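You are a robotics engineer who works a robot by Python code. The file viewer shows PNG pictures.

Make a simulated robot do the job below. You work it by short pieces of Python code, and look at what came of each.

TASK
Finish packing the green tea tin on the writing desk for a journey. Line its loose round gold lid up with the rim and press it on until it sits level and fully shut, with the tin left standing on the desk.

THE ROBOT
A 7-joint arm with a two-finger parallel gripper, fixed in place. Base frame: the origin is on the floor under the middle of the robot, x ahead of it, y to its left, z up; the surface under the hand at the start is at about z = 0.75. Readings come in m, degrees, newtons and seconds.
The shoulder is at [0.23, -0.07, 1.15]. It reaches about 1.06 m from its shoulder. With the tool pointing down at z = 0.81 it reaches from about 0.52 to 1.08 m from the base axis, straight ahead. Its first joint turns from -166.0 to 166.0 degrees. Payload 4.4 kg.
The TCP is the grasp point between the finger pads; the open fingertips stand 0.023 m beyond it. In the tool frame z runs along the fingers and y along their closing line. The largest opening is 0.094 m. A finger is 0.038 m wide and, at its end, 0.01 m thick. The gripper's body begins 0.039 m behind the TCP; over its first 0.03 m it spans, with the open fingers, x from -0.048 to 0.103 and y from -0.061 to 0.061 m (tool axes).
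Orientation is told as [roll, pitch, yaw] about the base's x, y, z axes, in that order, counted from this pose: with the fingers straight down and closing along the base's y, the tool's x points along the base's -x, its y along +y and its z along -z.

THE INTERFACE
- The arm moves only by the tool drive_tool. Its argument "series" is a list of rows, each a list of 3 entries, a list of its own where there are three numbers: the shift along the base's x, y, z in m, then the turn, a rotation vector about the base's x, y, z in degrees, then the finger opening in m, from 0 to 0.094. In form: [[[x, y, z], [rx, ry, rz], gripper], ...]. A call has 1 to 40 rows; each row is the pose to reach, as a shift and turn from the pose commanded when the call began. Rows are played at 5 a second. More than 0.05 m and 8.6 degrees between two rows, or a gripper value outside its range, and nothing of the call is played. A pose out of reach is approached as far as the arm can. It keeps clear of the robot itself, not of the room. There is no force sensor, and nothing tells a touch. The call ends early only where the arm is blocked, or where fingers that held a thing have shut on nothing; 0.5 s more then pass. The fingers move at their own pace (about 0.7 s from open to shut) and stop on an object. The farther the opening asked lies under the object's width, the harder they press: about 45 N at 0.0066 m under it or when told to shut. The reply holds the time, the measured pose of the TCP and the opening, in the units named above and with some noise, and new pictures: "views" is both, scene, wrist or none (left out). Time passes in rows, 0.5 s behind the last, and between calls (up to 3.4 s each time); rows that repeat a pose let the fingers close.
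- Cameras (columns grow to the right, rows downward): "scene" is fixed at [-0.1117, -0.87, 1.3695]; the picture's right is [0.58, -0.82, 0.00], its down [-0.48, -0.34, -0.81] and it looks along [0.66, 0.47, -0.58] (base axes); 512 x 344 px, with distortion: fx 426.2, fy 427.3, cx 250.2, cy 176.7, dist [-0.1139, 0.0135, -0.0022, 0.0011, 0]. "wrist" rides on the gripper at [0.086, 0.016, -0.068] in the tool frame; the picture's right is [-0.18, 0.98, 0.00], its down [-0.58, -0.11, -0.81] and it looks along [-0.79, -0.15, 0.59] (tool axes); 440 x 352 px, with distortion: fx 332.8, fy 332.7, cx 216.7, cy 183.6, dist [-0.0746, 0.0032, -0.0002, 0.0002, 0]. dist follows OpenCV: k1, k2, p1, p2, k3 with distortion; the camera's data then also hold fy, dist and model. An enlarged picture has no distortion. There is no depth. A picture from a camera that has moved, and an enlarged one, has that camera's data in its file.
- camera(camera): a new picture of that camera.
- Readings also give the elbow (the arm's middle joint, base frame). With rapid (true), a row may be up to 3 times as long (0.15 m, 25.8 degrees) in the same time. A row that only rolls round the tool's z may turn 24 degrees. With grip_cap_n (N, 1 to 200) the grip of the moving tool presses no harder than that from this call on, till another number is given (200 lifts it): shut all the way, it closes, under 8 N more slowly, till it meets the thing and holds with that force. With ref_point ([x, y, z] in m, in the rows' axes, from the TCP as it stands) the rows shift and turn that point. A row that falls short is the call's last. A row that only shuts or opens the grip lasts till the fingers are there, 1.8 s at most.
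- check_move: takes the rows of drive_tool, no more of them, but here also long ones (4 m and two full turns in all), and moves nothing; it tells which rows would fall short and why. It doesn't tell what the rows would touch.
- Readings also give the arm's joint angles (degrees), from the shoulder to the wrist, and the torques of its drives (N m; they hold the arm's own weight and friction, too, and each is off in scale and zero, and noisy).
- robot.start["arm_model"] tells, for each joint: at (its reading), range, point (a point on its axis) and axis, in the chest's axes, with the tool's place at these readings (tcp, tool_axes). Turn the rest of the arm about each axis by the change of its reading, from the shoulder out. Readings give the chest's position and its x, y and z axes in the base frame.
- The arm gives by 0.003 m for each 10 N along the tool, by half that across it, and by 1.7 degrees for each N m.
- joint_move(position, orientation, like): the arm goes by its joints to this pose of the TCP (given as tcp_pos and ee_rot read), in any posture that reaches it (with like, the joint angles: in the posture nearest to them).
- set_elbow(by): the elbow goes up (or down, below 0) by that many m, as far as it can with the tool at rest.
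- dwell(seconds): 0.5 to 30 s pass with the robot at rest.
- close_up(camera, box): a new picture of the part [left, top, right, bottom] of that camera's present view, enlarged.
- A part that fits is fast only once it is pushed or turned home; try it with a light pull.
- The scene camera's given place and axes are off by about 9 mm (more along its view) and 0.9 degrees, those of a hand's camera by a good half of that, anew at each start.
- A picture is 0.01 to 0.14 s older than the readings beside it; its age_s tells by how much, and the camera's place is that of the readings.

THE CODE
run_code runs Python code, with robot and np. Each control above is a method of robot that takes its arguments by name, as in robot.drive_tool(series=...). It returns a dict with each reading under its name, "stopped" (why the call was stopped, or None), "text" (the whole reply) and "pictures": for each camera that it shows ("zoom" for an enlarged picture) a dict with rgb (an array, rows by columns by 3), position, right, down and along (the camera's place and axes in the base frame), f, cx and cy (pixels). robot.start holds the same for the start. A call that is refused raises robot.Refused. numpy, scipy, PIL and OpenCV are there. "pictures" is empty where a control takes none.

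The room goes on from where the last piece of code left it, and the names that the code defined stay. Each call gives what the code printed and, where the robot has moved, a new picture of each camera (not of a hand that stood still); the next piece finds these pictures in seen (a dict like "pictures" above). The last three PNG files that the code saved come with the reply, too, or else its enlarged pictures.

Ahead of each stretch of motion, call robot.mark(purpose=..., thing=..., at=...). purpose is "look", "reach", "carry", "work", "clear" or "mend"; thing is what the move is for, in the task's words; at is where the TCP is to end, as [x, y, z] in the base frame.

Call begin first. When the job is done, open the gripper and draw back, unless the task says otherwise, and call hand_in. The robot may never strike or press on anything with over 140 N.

Request:
begin()

```text
The code runs in /workdir/runs/start0.
time: 0.0
tcp_pos: [0.4048, -0.4894, 1.0529]
ee_rot: [0.1, 0.1, 0.0]
width: 0.0941
joint angles: [65.9, 21.5, -1.8, 128.6, 1.3, 29.9, -68.7]
joint torques: [0.47, -24.22, 0.84, -7.77, 0.11, -0.3, 0.31]
elbow: [0.316, -0.2597, 1.5705]
chest position: [0.23, -0.001, 1.1505]
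chest axes: [[1.0, -0.0002, -0.001], [0.0002, 1.0, 0.0009], [0.001, -0.0009, 1.0]]
at 0 s; pictures: scene, wrist
```

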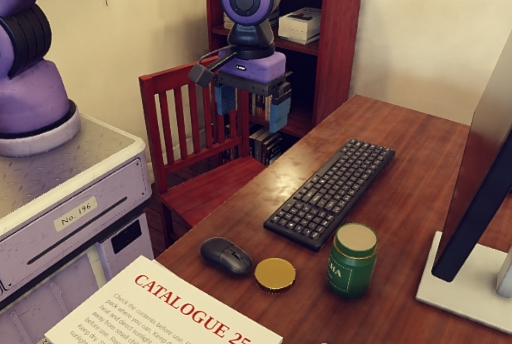

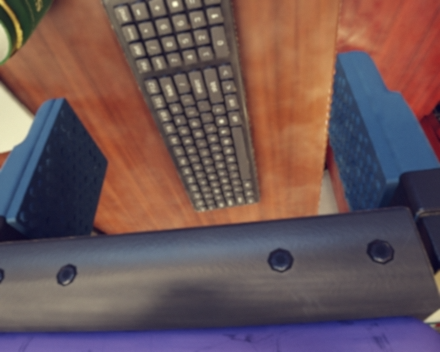

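```python
import cv2, json
from PIL import Image
print(robot.start.keys())
print(robot.start.get("arm_model"))
for k,p in robot.start["pictures"].items():
    print(k,{a:b for a,b in p.items() if a!='rgb'})
z=robot.close_up(camera="scene",box=[240,205,400,315])
z0=z["pictures"]["zoom"]
print({a:b for a,b in z0.items() if a!='rgb'}, z0['rgb'].shape)
z=robot.close_up(camera="scene",box=[240,245,310,305]); z1=z["pictures"]["zoom"]
print({a:b for a,b in z1.items() if a!='rgb'}, z1['rgb'].shape)
z=robot.close_up(camera="scene",box=[310,215,395,305]); z2=z["pictures"]["zoom"]
print({a:b for a,b in z2.items() if a!='rgb'}, z2['rgb'].shape)
```

```text
dict_keys(['stopped', 'text', 'time', 'tcp_pos', 'ee_rot', 'width', 'joint angles', 'joint torques', 'elbow', 'chest position', 'chest axes', 'pictures', 'arm_model'])
{'at': [65.91, 21.51, -1.77, 128.58, 1.3, 29.92, -68.67], 'range': [[-164.0, 164.0], [-84.0, 118.0], [-147.0, 147.0], [2.0, 147.0], [-164.0, 164.0], [-115.0, 115.0], [-172.0, 172.0]], 'point': [[-0.001, -0.0691, -0.1594], [-0.0011, -0.0689, 0.0006], [0.0197, -0.1156, 0.1308], [0.083, -0.2607, 0.4194], [0.1211, -0.3557, 0.3257], [0.1724, -0.4866, 0.0821], [0.1725, -0.4867, 0.0121]], 'axis': [[0.001, -0.0009, -1.0], [0.9129, 0.4082, 0.0005], [0.1488, -0.3339, 0.9308], [0.9242, 0.3818, -0.0108], [0.1822, -0.4655, -0.8661], [0.9316, 0.3636, 0.0006], [0.001, -0.0009, -1.0]], 'slides': [False, False, False, False, False, False, False], 'tcp': [0.1726, -0.4868, -0.0949], 'tool_axes': [[-1.0, 0.0002, -0.001], [0.0002, 1.0, -0.0009], [0.001, -0.0009, -1.0]]}
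scene {'position': array([-0.1117, -0.87  ,  1.3695]), 'right': array([ 0.5775, -0.8164,  0.    ]), 'down': array([-0.4773, -0.3376, -0.8113]), 'along': array([ 0.6624,  0.4685, -0.5846]), 'f': 426.2, 'cx': 250.2, 'cy': 176.7, 'fy': 427.3, 'dist': array([-0.1139,  0.0135, -0.0022,  0.0011,  0.    ]), 'model': 'radial', 'age_s': 0.078}
wrist {'position': array([ 0.3189, -0.4734,  1.1226]), 'right': array([0.1828, 0.9831, 0.0021]), 'down': array([ 0.5821, -0.11  ,  0.8056]), 'along': array([ 0.7923, -0.146 , -0.5924]), 'f': 332.8, 'cx': 216.7, 'cy': 183.6, 'fy': 332.7, 'dist': array([-0.0746,  0.0032, -0.0002,  0.0002,  0.    ]), 'model': 'radial', 'age_s': 0.101}
{'position': array([-0.1117, -0.87  ,  1.3695]), 'right': array([ 0.5775, -0.8164,  0.    ]), 'down': array([-0.4773, -0.3376, -0.8113]), 'along': array([ 0.6624,  0.4685, -0.5846]), 'f': 1294.2, 'cx': 38.1, 'cy': -85.8, 'age_s': 0.078} (346, 512, 3)
{'position': array([-0.1117, -0.87  ,  1.3695]), 'right': array([ 0.5775, -0.8164,  0.    ]), 'down': array([-0.4773, -0.3376, -0.8113]), 'along': array([ 0.6624,  0.4685, -0.5846]), 'f': 2398.2, 'cx': 114.6, 'cy': -385.1, 'age_s': 0.078} (346, 512, 3)
{'position': array([-0.1117, -0.87  ,  1.3695]), 'right': array([ 0.5775, -0.8164,  0.    ]), 'down': array([-0.4773, -0.3376, -0.8113]), 'along': array([ 0.6624,  0.4685, -0.5846]), 'f': 1583.0, 'cx': -131.1, 'cy': -142.7, 'age_s': 0.078} (346, 512, 3)
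at 0 s; pictures: 002_zoom.png, 003_zoom.png, 004_zoom.png
```

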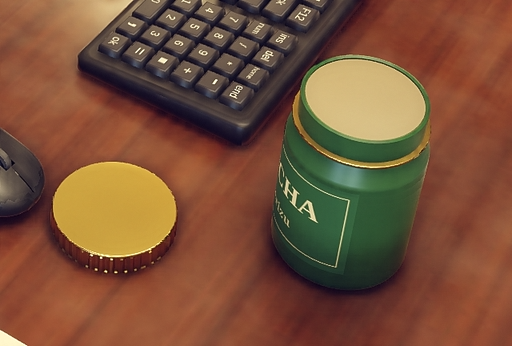

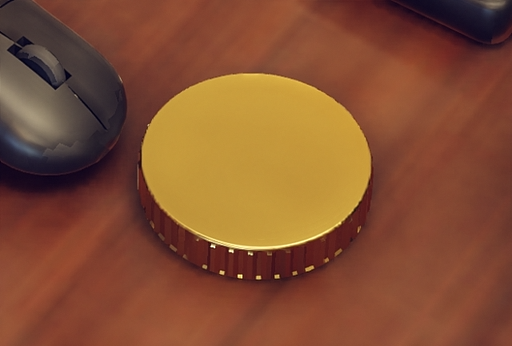

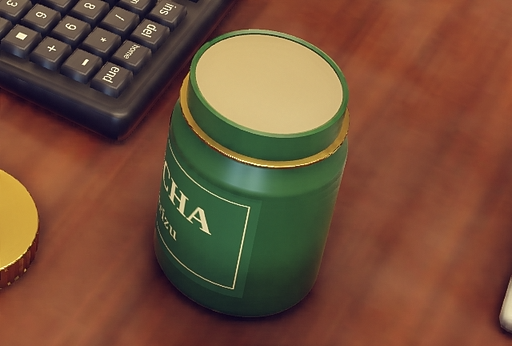

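```python
from scipy.spatial.transform import Rotation as Rot
from scipy.optimize import least_squares
def Kd(p):
    K=np.array([[p['f'],0,p['cx']],[0,p.get('fy',p['f']),p['cy']],[0,0,1.]])
    d=np.array(p.get('dist',np.zeros(5)),float)
    return K,d
def Rc(p):
    R=np.array([p['right'],p['down'],p['along']],float)
    u,s,v=np.linalg.svd(R); return u@v
def ray(p,uv):
    K,d=Kd(p)
    n=cv2.undistortPoints(np.array(uv,float).reshape(-1,1,2),K,d).reshape(-1,2)
    r=np.c_[n,np.ones(len(n))]@Rc(p)
    return r/np.linalg.norm(r,axis=1)[:,None]
def onz(p,uv,z):
    r=ray(p,uv); o=np.array(p['position'])
    return o+r*((z-o[2])/r[:,2])[:,None]
def proj(p,X):
    K,d=Kd(p)
    Xc=(np.array(X,float).reshape(-1,3)-np.array(p['position']))@Rc(p).T
    return cv2.projectPoints(Xc,np.zeros(3),np.zeros(3),K,d)[0].reshape(-1,2)
def circfit(P):
    A=np.c_[2*P[:,:2],np.ones(len(P))]; b=(P[:,:2]**2).sum(1)
    s=np.linalg.lstsq(A,b,rcond=None)[0]; r=np.sqrt(s[2]+s[0]**2+s[1]**2)
    return s[:2],r,np.std(np.linalg.norm(P[:,:2]-s[:2],axis=1))
lid_top=[(141,160),(255,73),(372,162),(255,249),(175,95),(335,97),(340,222),(175,222)]
for z in (0.75,0.765,0.77): print(z,circfit(onz(z1,lid_top,z)))
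lid_bot=[(138,190),(160,240),(200,268),(255,280),(310,271),(350,243),(370,205)]
print('bot',circfit(onz(z1,lid_bot,0.75)))
tin_top=[(190,72),(215,38),(255,29),(310,42),(348,92),(330,127),(283,138),(225,122)]
for z in (0.83,0.85,0.86,0.87): print(z,circfit(onz(z2,tin_top,z)))
tin_bot=[(155,250),(170,285),(205,308),(250,317),(290,307),(316,278)]
print('bot',circfit(onz(z2,tin_bot,0.75)))
S=robot.start['pictures']['scene']
print('mouse',onz(S,[(203,250),(250,268),(225,255)],0.77))
print('kb',onz(S,[(264,226),(316,249),(395,150),(352,139)],0.76))
print('monitor base',onz(S,[(417,297),(437,232)],0.76))
Image.fromarray(S['rgb']).resize((1536,1032),Image.LANCZOS).save('s.png')
Image.fromarray(robot.start['pictures']['wrist']['rgb']).resize((1320,1056),Image.LANCZOS).save('w.png')
```

```text
0.75 (array([ 0.36298552, -0.59245848]), np.float64(0.03873225867360065), np.float64(0.0004049949995094669))
0.765 (array([ 0.35149193, -0.59917861]), np.float64(0.03779443158706855), np.float64(0.0003951888251871585))
0.77 (array([ 0.34766073, -0.60141866]), np.float64(0.03748182255822555), np.float64(0.00039192010041307215))
bot (array([ 0.35197093, -0.59861224]), np.float64(0.0385784389749666), np.float64(0.00013871866422150895))
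0.83 (array([ 0.45969651, -0.7046706 ]), np.float64(0.03795108330631972), np.float64(0.0003572456895841502))
0.85 (array([ 0.43851406, -0.71079959]), np.float64(0.03654418494463331), np.float64(0.0003440021051695245))
0.86 (array([ 0.42792284, -0.71386408]), np.float64(0.03584073576380191), np.float64(0.0003373803129622329))
0.87 (array([ 0.41733161, -0.71692858]), np.float64(0.035137286582963466), np.float64(0.0003307585207549523))
bot (array([ 0.42116648, -0.7157089 ]), np.float64(0.03989872996344183), np.float64(0.0005164472334344984))
mouse [[ 0.31485695 -0.45536688  0.77      ]
 [ 0.33007379 -0.55701741  0.77      ]
 [ 0.32932904 -0.49855779  0.77      ]]
kb [[ 0.45059986 -0.50795906  0.76      ]
 [ 0.4538371  -0.63040015  0.76      ]
 [ 0.90635321 -0.63126974  0.76      ]
 [ 0.89106925 -0.51070338  0.76      ]]
monitor base [[ 0.45038954 -0.83861077  0.76      ]
 [ 0.64338529 -0.81966839  0.76      ]]
at 0 s; pictures: s.png, w.png
```

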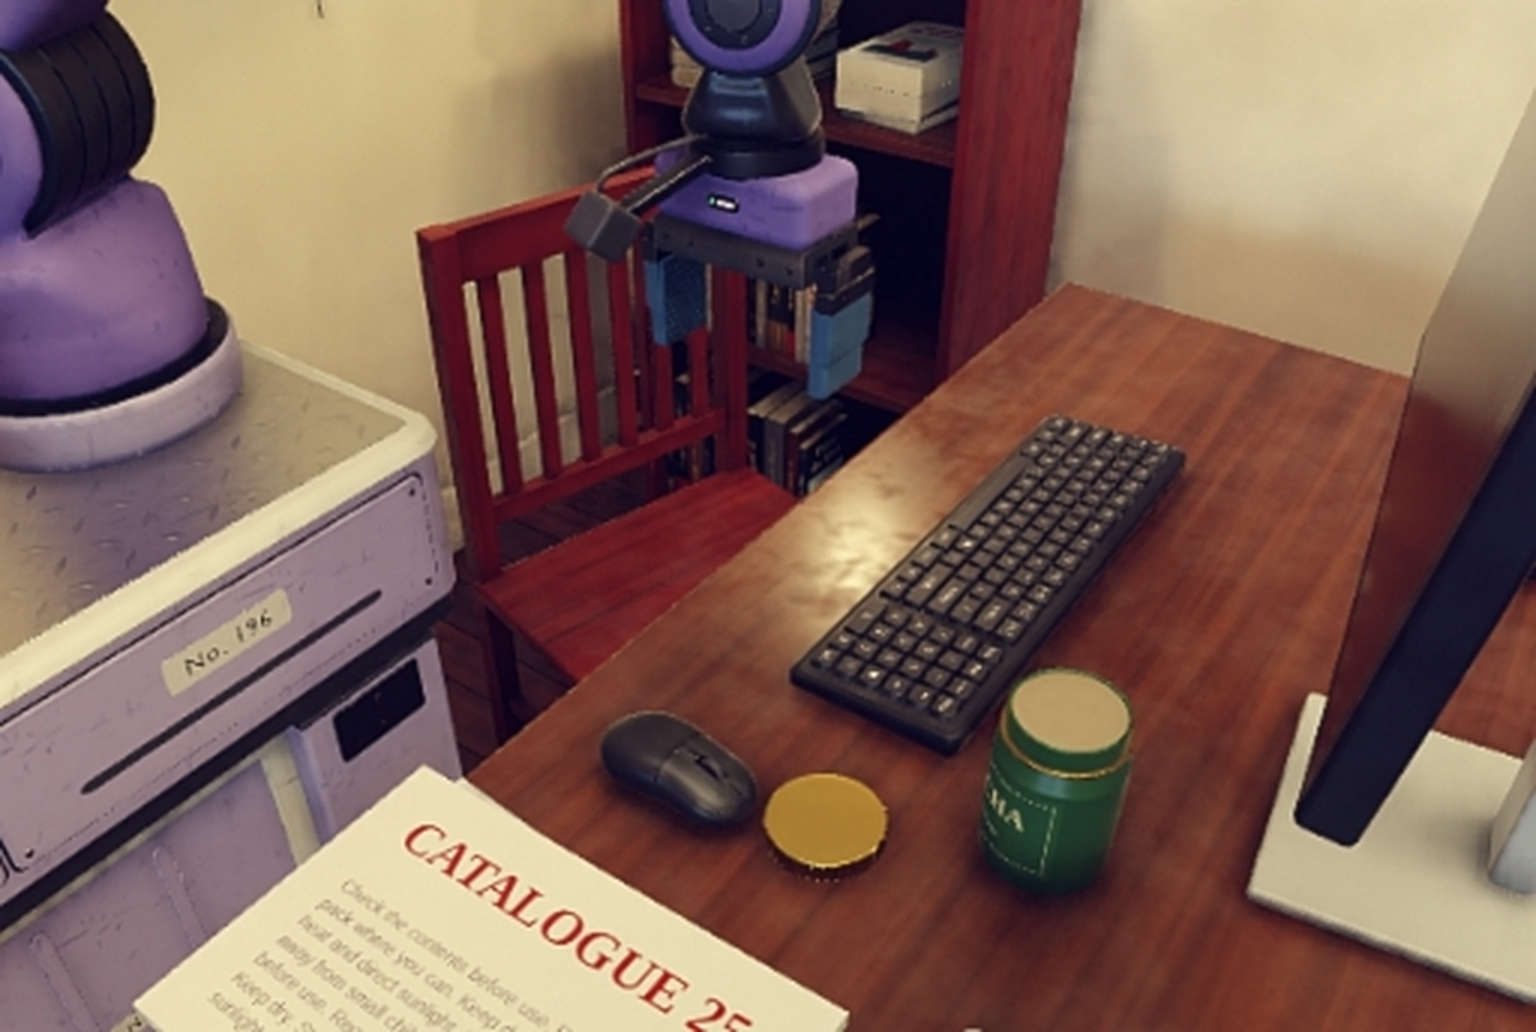

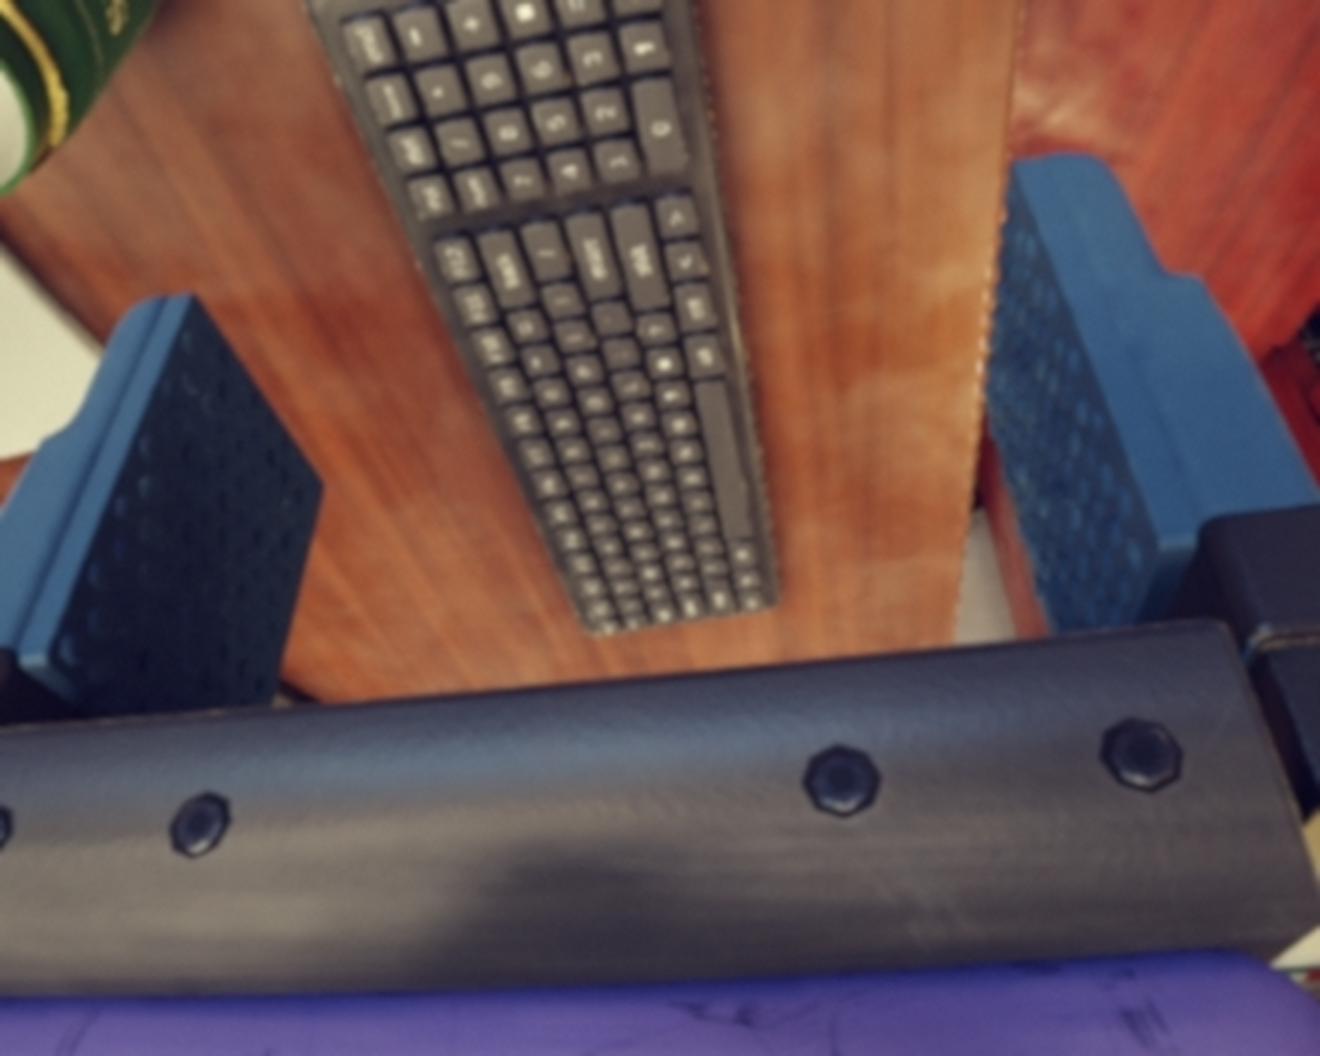

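```python
def mosaic(cam,box,scale,tile):
    """undistorted high-res picture assembled from close-ups (no motion)"""
    base=robot.camera(camera=cam); b=base['pictures'][cam]
    K,d=Kd(b)
    l,t,r,bt=box
    cs=cv2.undistortPoints(np.array([[l,t],[r,t],[l,bt],[r,bt]],float).reshape(-1,1,2),K,d).reshape(-1,2)
    F=b['f']*scale
    x0,y0=cs.min(0); x1,y1=cs.max(0)
    W,H=int((x1-x0)*F),int((y1-y0)*F); cx,cy=-x0*F,-y0*F
    acc=np.zeros((H,W,3)); wt=np.zeros((H,W))
    tw,th=tile
    nx=max(1,int(np.ceil((r-l-tw)/(tw*0.9)))+1); ny=max(1,int(np.ceil((bt-t-th)/(th*0.9)))+1)
    ps=[b]
    for xx in np.linspace(l,max(l,r-tw),nx):
        for yy in np.linspace(t,max(t,bt-th),ny):
            p=robot.close_up(camera=cam,box=[int(xx),int(yy),int(xx+tw),int(yy+th)])['pictures']['zoom']
            ps.append(p)
            s=F/p['f']; M=np.array([[s,0,cx-s*p['cx']],[0,s,cy-s*p['cy']]])
            h,w=p['rgb'].shape[:2]
            m=np.minimum.outer(np.minimum(np.arange(h),np.arange(h)[::-1]),np.minimum(np.arange(w),np.arange(w)[::-1])).astype(np.float32)
            m=np.clip(m-1,0,30)
            mw=cv2.warpAffine(m,M,(W,H))
            acc+=cv2.warpAffine(p['rgb'].astype(np.float32),M,(W,H),flags=cv2.INTER_CUBIC,borderMode=cv2.BORDER_REPLICATE)*mw[...,None]; wt+=mw
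    out={'rgb':np.clip(acc/np.maximum(wt,1e-6)[...,None],0,255).astype(np.uint8),'f':F,'cx':cx,'cy':cy}
    for k in ('position','right','down','along'):
        out[k]=np.mean([p[k] for p in ps],0)
    out['pos_sd']=np.std([p['position'] for p in ps],0); out['al_sd']=np.std([p['along'] for p in ps],0)
    out['base']=base; out['n']=len(ps)
    return out
def save(p,name): Image.fromarray(p['rgb'] if isinstance(p,dict) else p).save(name)
W0=mosaic('wrist',[0,0,440,290],3,(146,117))
print(W0['n'],W0['position'],W0['pos_sd'],W0['al_sd'],W0['rgb'].shape); print(W0['base']['text'])
G0=mosaic('scene',[180,30,310,140],6,(85,57))
save(W0,'W0.png'); save(G0,'G0.png')
xs=np.arange(0.1,0.7,0.001); ys=np.arange(-0.35,-0.95,-0.001)
X,Y=np.meshgrid(xs,ys); uv=proj(S,np.c_[X.ravel(),Y.ravel(),np.full(X.size,0.76)]).astype(np.float32).reshape(*X.shape,2)
top=cv2.remap(S['rgb'],uv[...,0],uv[...,1],cv2.INTER_CUBIC)
def rect(c,yaw,x0,x1,y0,y1,col):
    R=Rot.from_euler('z',yaw,degrees=True).as_matrix()[:2,:2]
    P=np.array([[-x0,y0],[-x1,y0],[-x1,y1],[-x0,y1]])@R.T+c
    cv2.polylines(top,[np.c_[(P[:,0]-0.1)*1000,(-0.35-P[:,1])*1000].astype(np.int32)],True,col,1)
c=np.array([0.352,-0.599])
rect(c,-60,-.019,.019,.047,.06,(0,255,255));rect(c,-60,-.019,.019,-.047,-.06,(0,255,255));rect(c,-60,-.048,.103,-.061,.061,(255,255,255))
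cv2.circle(top,(321,366),40,(0,255,0),1)
save(top,'top.png')
```

```text
13 [ 0.3189 -0.4734  1.1226] [5.55111512e-17 1.11022302e-16 0.00000000e+00] [1.11022302e-16 2.77555756e-17 2.22044605e-16] (920, 1404, 3)
taken
at 0 s; pictures: W0.png, G0.png, top.png
```

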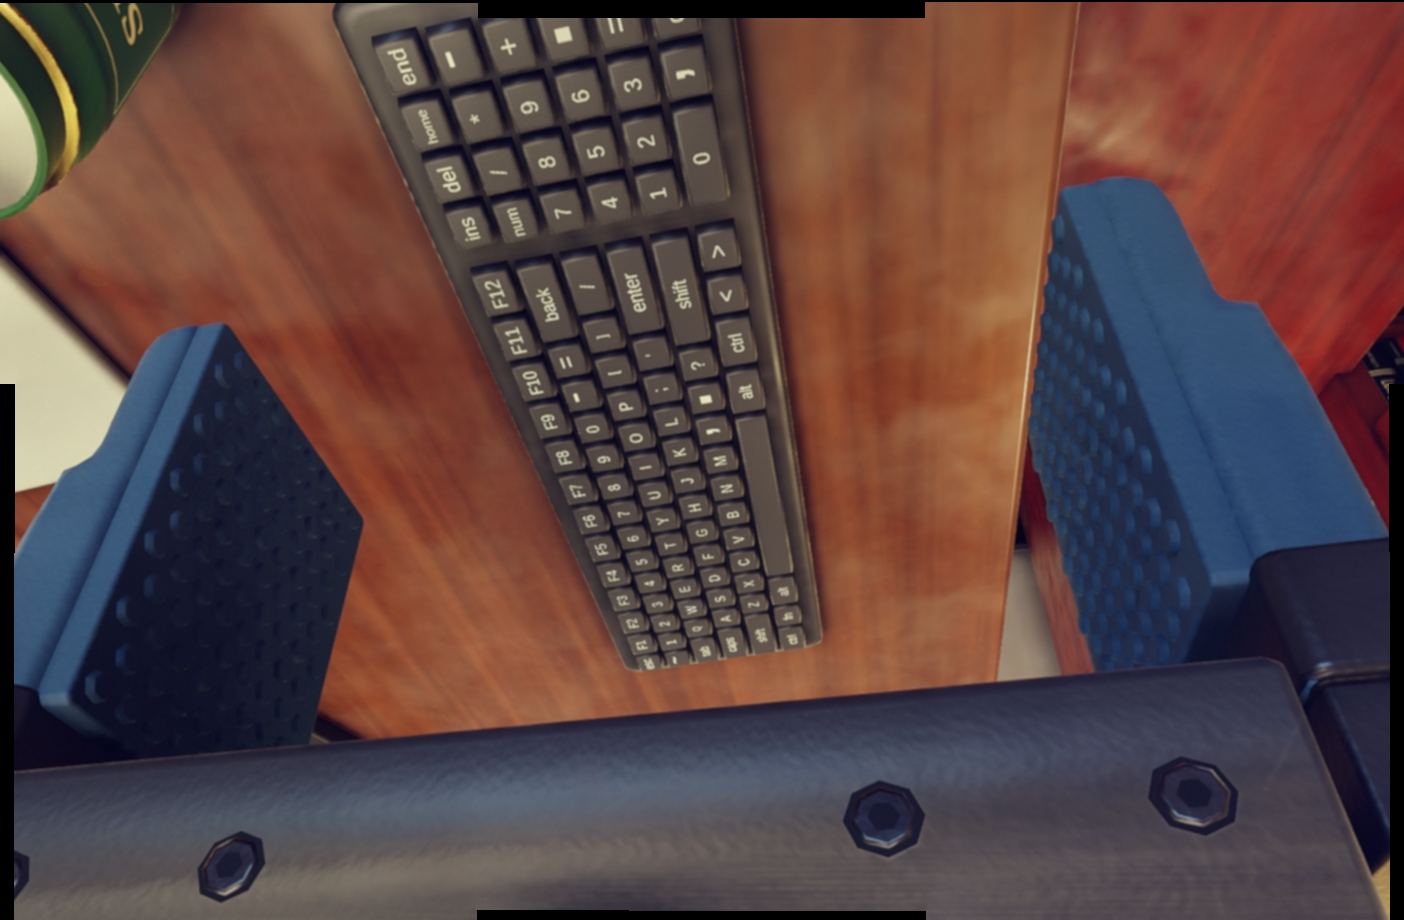

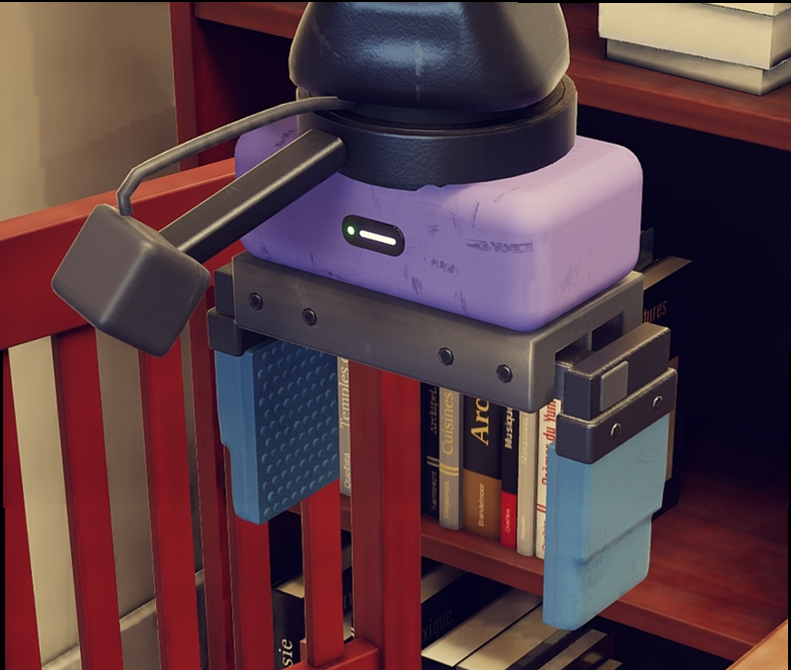

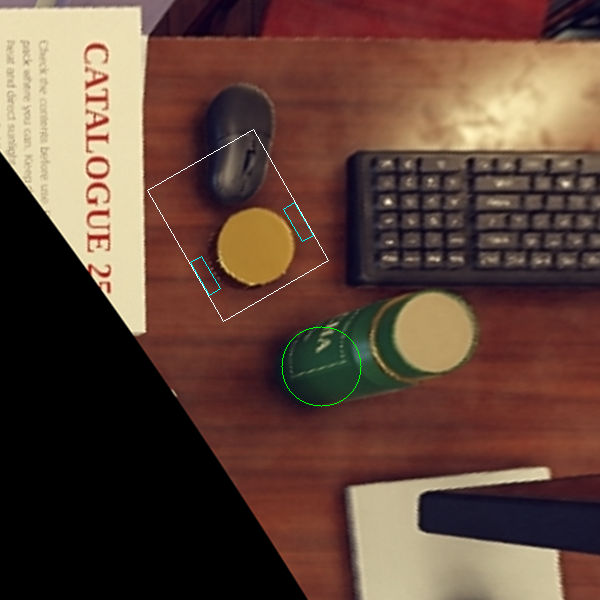

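```python
D0=mosaic('scene',[195,165,395,305],6,(85,57)); save(D0,'D0.png')
cmd={'p':np.array(robot.start['tcp_pos'],float),'R':Rot.identity(),'g':0.094}
def Rz(a): return Rot.from_euler('z',a,degrees=True)
def row(p,R,g): return [(np.array(p)-cmd['p']).tolist(),(R*cmd['R'].inv()).as_rotvec(degrees=True).tolist(),float(g)]
r=robot.check_move(series=[row([0.356,-0.585,0.97],Rz(-60),.094),row([0.352,-0.599,0.775],Rz(-60),.094),row([0.352,-0.599,0.91],Rz(-60),.094),row([0.421,-0.716,0.91],Rz(-60),.094),row([0.421,-0.716,0.86],Rz(-60),.094)])
print(r['text'])
```

```text
every row is in reach
at 0 s; pictures: scene, wrist, D0.png
```

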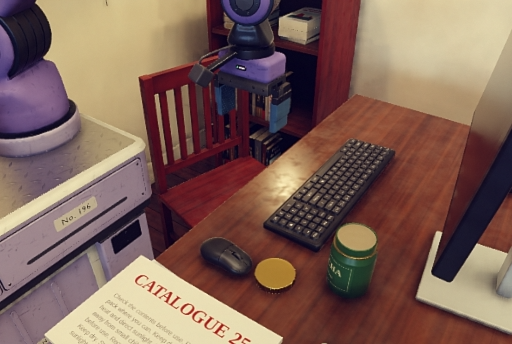

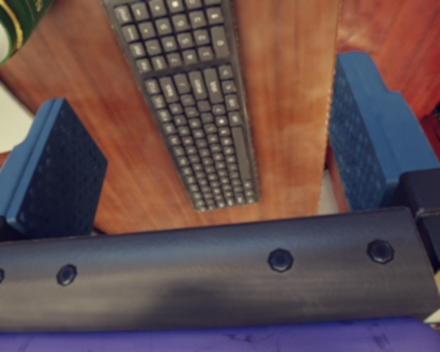

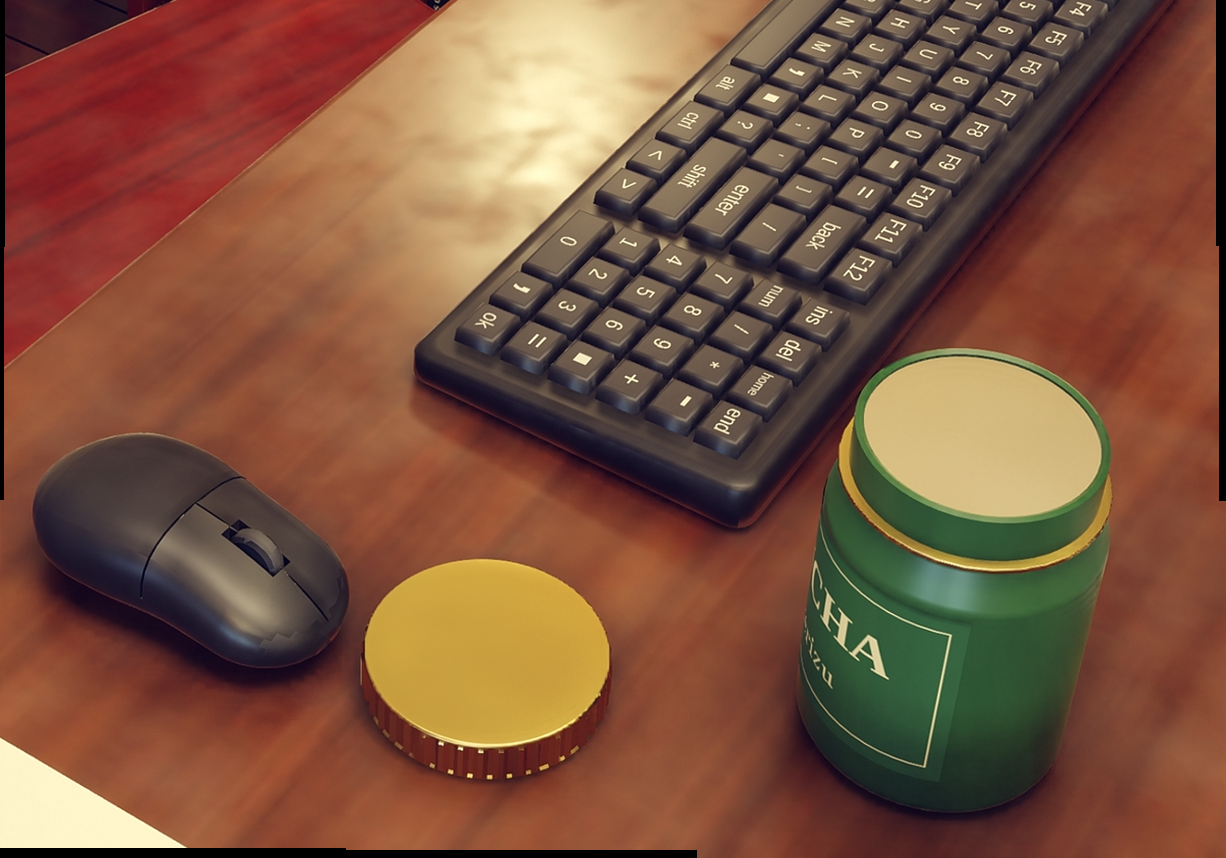

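```python
log=[]
def ease(t): return 0.5-0.5*np.cos(np.pi*t)
def play(poses,**kw):
    rows=[row(p,R,g) for p,R,g in poses]
    r=robot.drive_tool(series=rows,**kw)
    p,R,g=poses[-1]; cmd.update(p=np.array(p,float),R=R,g=g)
    log.append((dict(cmd),r)); print('cmd',np.round(cmd['p'],4),np.round(R.as_euler('xyz',degrees=True),2)); print(r['text'],r['stopped'])
    return r
def line(p,R=None,g=None,n=8,mix=1.0):
    R=cmd['R'] if R is None else R; g=cmd['g'] if g is None else g
    rv=(R*cmd['R'].inv()).as_rotvec(); out=[]
    for i in range(1,n+1):
        s=mix*ease(i/n)+(1-mix)*i/n
        out.append((cmd['p']+s*(np.array(p)-cmd['p']),Rot.from_rotvec(rv*s)*cmd['R'],g))
    return out
robot.mark(purpose="reach",thing="gold lid",at=[0.352,-0.599,0.776])
r1=play(line([0.356,-0.580,0.96],Rz(-60),n=11,mix=0.8))
W1=mosaic('wrist',[0,0,440,290],3,(146,117)); save(W1,'W1.png')
```

```text
cmd [ 0.356 -0.58   0.96 ] [  0.   0. -60.]
time: 3.5
tcp_pos: [0.356, -0.578, 0.9625]
ee_rot: [-0.1, 0.3, -60.1]
width: 0.0941
joint angles: [64.9, 37.5, -14.0, 118.7, 19.4, 26.0, -33.6]
joint torques: [0.88, -30.44, -1.13, -6.64, 0.2, -0.37, 0.3]
elbow: [0.3573, -0.3615, 1.4953]
joints allow a turn about the tool's z of: [250.0, -210.0]
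chest position: [0.23, -0.0012, 1.1505]
chest axes: [[1.0, 0.0, -0.001], [0.0, 1.0, 0.0012], [0.001, -0.0012, 1.0]] None
at 3 s; pictures: scene, wrist, W1.png
```

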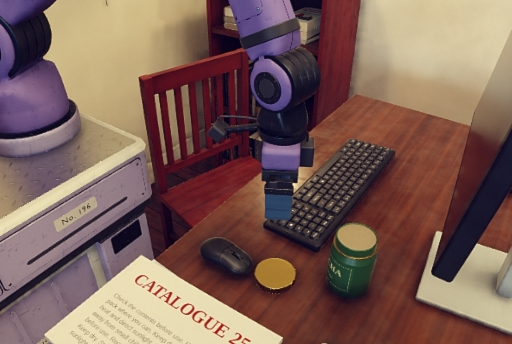

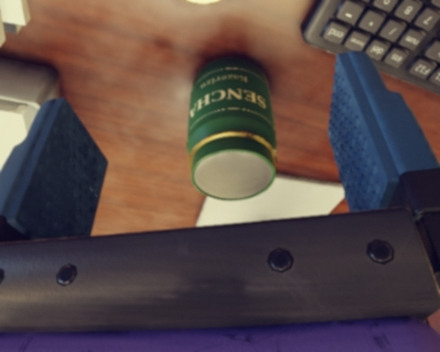

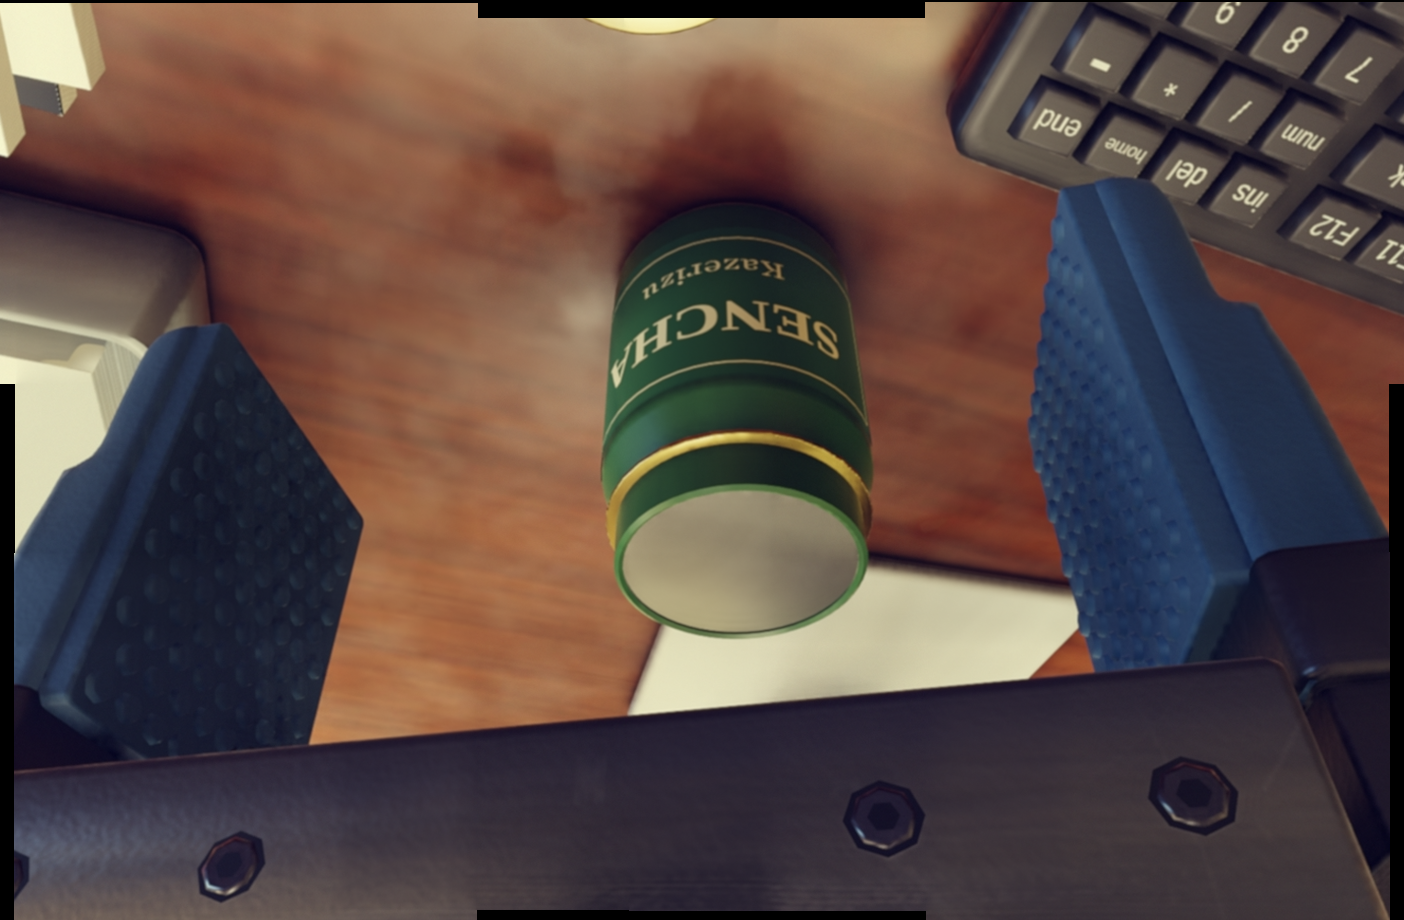

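```python
def pp(p): print({k:np.round(p[k],4).tolist() for k in ('position','right','down','along')})
pp(W1); pp(seen['wrist']); print(W1['pos_sd'],W1['al_sd'])
R0=np.diag([-1.,1,-1])
def toolR(e): return Rot.from_euler('xyz',e,degrees=True).as_matrix()@R0
for rr,w in ((robot.start,W0),(r1,W1),(r1,seen['wrist'])):
    T=toolR(rr['ee_rot']); print(T.T@(w['position']-np.array(rr['tcp_pos'])), (Rc(w)@T).round(4).tolist())
W1b=mosaic('wrist',[0,0,440,290],3,(146,117)); pp(W1b)
T1=mosaic('wrist',[175,45,290,210],6,(73,58)); save(T1,'T1.png')
G1=mosaic('scene',[200,105,330,230],6,(85,57)); save(G1,'G1.png')
a=cv2.cvtColor(W1['rgb'][200:650,580:900],cv2.COLOR_RGB2GRAY).astype(np.float32);b=cv2.cvtColor(W1b['rgb'][200:650,580:900],cv2.COLOR_RGB2GRAY).astype(np.float32)
print(cv2.phaseCorrelate(a,b))
```

```text
{'position': [0.3263, -0.4972, 1.0318], 'right': [0.9431, 0.3325, -0.0023], 'down': [0.1994, -0.5598, 0.8043], 'along': [0.2661, -0.759, -0.5942]}
{'position': [0.3263, -0.4972, 1.0318], 'right': [0.9431, 0.3325, -0.0023], 'down': [0.1994, -0.5598, 0.8043], 'along': [0.2661, -0.759, -0.5942]}
[5.55111512e-17 5.55111512e-17 2.22044605e-16] [1.11022302e-16 2.22044605e-16 0.00000000e+00]
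[ 0.08602152  0.01612136 -0.06952194] [[-0.1828, 0.9832, -0.0007], [-0.5807, -0.1086, -0.8068], [-0.7933, -0.1471, 0.5908]]
[ 0.08521203  0.01441078 -0.06888003] [[-0.1819, 0.9833, -0.0003], [-0.5804, -0.1076, -0.8072], [-0.7937, -0.1466, 0.5903]]
[ 0.08521203  0.01441078 -0.06888003] [[-0.1819, 0.9833, -0.0003], [-0.5804, -0.1076, -0.8072], [-0.7937, -0.1466, 0.5903]]
{'position': [0.3263, -0.4972, 1.0318], 'right': [0.9431, 0.3325, -0.0023], 'down': [0.1994, -0.5598, 0.8043], 'along': [0.2661, -0.759, -0.5942]}
((-0.0008524973230237265, 0.001639362076133466), 0.9807056882646349)
at 3 s; pictures: T1.png, G1.png
```

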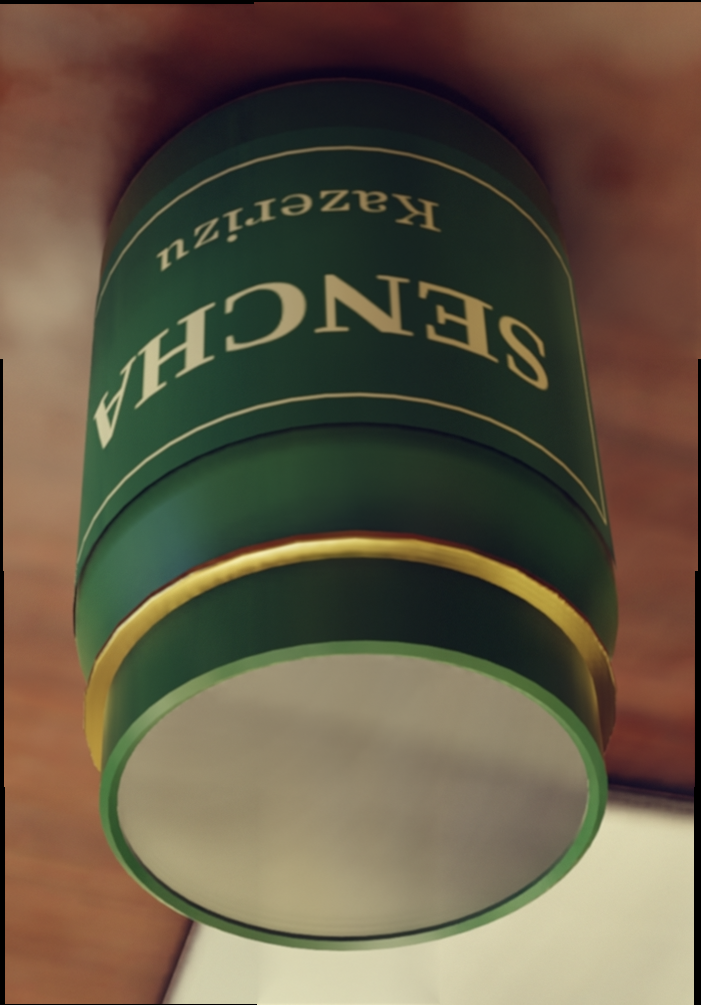

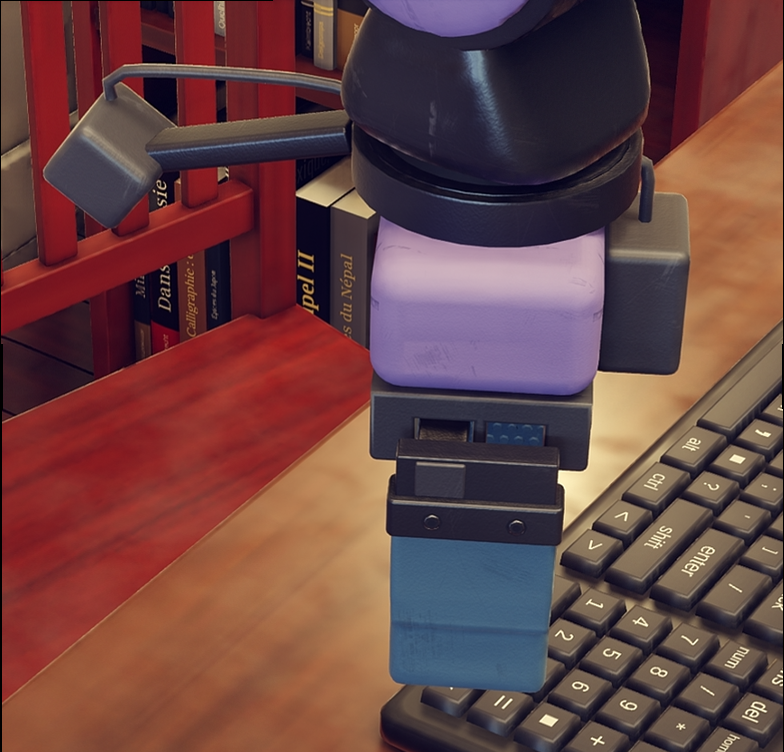

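```python
from scipy.ndimage import map_coordinates, gaussian_filter
kD={'-':(686,401),'*':(714,366),'/':(741,329),'8':(690,311),'7':(722,279),'+':(631,380),'sq':(582,358),'9':(663,344),'6':(618,325),'5':(645,293),'4':(674,261),'3':(567,307),'2':(598,274),'1':(629,243),'0':(568,242),',':(522,287),'>':(628,184),'<':(655,155),'sq2':(771,98),'-2':(896,165),'=':(869,192),',2':(797,72)}
k0={'-':(451,60),'*':(475,119),'/':(498,171),'8':(547,162),'7':(562,212),'+':(508,46),'sq':(563,35),'9':(529,107),'6':(580,96),'5':(596,152),'4':(610,203),'3':(632,85),'2':(645,141),'1':(658,194),'0':(701,158),',':(685,73),'>':(718,251),'<':(727,296),'sq2':(706,399),'-2':(576,397),'=':(566,362),',2':(712,431)}
k1={'-':(1100,65),'*':(1171,89),'/':(1240,111),'8':(1294,40),'7':(1359,68)}
camT=np.array([0.086,0.016,-0.068])
RcT=np.array([[-0.1824,0.9832,0.0],[-0.5805,-0.1077,-0.8070],[-0.7935,-0.1472,0.5905]]);u,s,v=np.linalg.svd(RcT);RcT=u@v
def toolpose(w):
    T=Rc(w).T@RcT; return np.array(w['position'])-T@camT,T
def showtool(w):
    p,T=toolpose(w); print('tool',p.round(4),Rot.from_matrix(T@R0).as_euler('xyz',degrees=True).round(2))
showtool(W0);showtool(W1)
def edge_ellipse(p,init,chan,sign,w=6,n=90,sig=1.0,arc=None):
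    (cx,cy),(a,b),ang=cv2.fitEllipse(np.array(init,np.float32)); ang=np.radians(ang)
    I=gaussian_filter(chan(p['rgb'].astype(float)),sig); R=np.array([[np.cos(ang),-np.sin(ang)],[np.sin(ang),np.cos(ang)]])
    out=[]
    for t in np.linspace(0,2*np.pi,n,endpoint=False):
        q=R@[a/2*np.cos(t),b/2*np.sin(t)]+[cx,cy]; nn=R@[np.cos(t)/a,np.sin(t)/b]; nn/=np.linalg.norm(nn)
        if arc and not arc(q): continue
        s=np.arange(-w,w,0.1); v=map_coordinates(I,[q[1]+s*nn[1],q[0]+s*nn[0]],order=3,prefilter=False)
        g=np.gradient(v)*sign; i=g.argmax()
        if 2<i<len(s)-3: out.append(q+s[i]*nn)
    return np.array(out)
def overlay(p,pts,name,crop=None,scale=1):
    im=cv2.resize(p['rgb'],None,fx=scale,fy=scale,interpolation=cv2.INTER_CUBIC).copy()
    cols=[(255,0,255),(0,255,255),(255,255,255),(255,0,0),(0,0,255),(0,255,0)]
    for j,P in enumerate(pts):
        for q in P: cv2.circle(im,(int(((q[0]+.5)*scale-.5)*16),int(((q[1]+.5)*scale-.5)*16)),20,cols[j%6],-1,cv2.LINE_AA,4)
    if crop: im=im[crop[1]*scale:crop[3]*scale,crop[0]*scale:crop[2]*scale]
    save(im,name)
red=lambda I:I[...,0]
discD=edge_ellipse(D0,[(864,415),(890,372),(955,356),(1040,371),(1102,450),(1080,498),(1010,517),(910,488)],red,-1)
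discT=edge_ellipse(T1,[(118,800),(180,705),(360,655),(520,697),(588,790),(530,885),(345,937),(180,890)],red,-1,w=9)
lidD=edge_ellipse(D0,[(364,652),(400,583),(487,559),(570,586),(610,655),(575,720),(487,748),(400,720)],lambda I:I[...,1],-1)
overlay(D0,[discD,lidD],'o1.png',[340,330,1140,830],2); overlay(T1,[discT],'o2.png')
p,T=toolpose(W0)
tips=np.array([[.019,-.047,.023],[-.019,-.047,.023],[.019,.047,.023],[-.019,.047,.023]])
print(proj(W0,p+tips@T.T)); print(proj(G0,p+tips@T.T))
p,T=toolpose(W1); print(proj(G1,p+(tips+[0,-.01,0])@T.T))
for z in (0.86,0.865,0.87): print(z,circfit(onz(D0,discD,z)),circfit(onz(T1,discT,z)))
```

```text
tool [ 0.4048 -0.4893  1.0544] [ 0.14  0.11 -0.02]
tool [ 0.3551 -0.5795  0.9634] [ -0.08   0.29 -60.07]
[[ 263.92870173  347.99189059]
 [ 399.27965766  547.6798218 ]
 [1107.8398217   216.95781804]
 [1065.2591359   467.32390343]]
[[483.31025591 607.72014079]
 [560.57056953 552.59424732]
 [210.30526579 512.52997224]
 [292.1993639  463.80891595]]
[[334.10410158 664.05521914]
 [483.38962297 673.80826346]
 [361.58137658 447.79026906]
 [495.31289206 455.69681756]]
0.86 (array([ 0.42706698, -0.71378092]), np.float64(0.032865177704351135), np.float64(0.0002759073497490584)) (array([ 0.41327235, -0.70339397]), np.float64(0.03273992463097236), np.float64(0.00027674055374165353))
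0.865 (array([ 0.42177977, -0.71531398]), np.float64(0.03254265387996745), np.float64(0.00027319972119411063)) (array([ 0.41074114, -0.69739298]), np.float64(0.03178707467080341), np.float64(0.0002686864049133163))
0.87 (array([ 0.41649255, -0.71684704]), np.float64(0.032220130055596596), np.float64(0.00027049209263917666)) (array([ 0.40820993, -0.69139199]), np.float64(0.030834224710651052), np.float64(0.000260632256084984))
at 3 s; pictures: o1.png, o2.png
```

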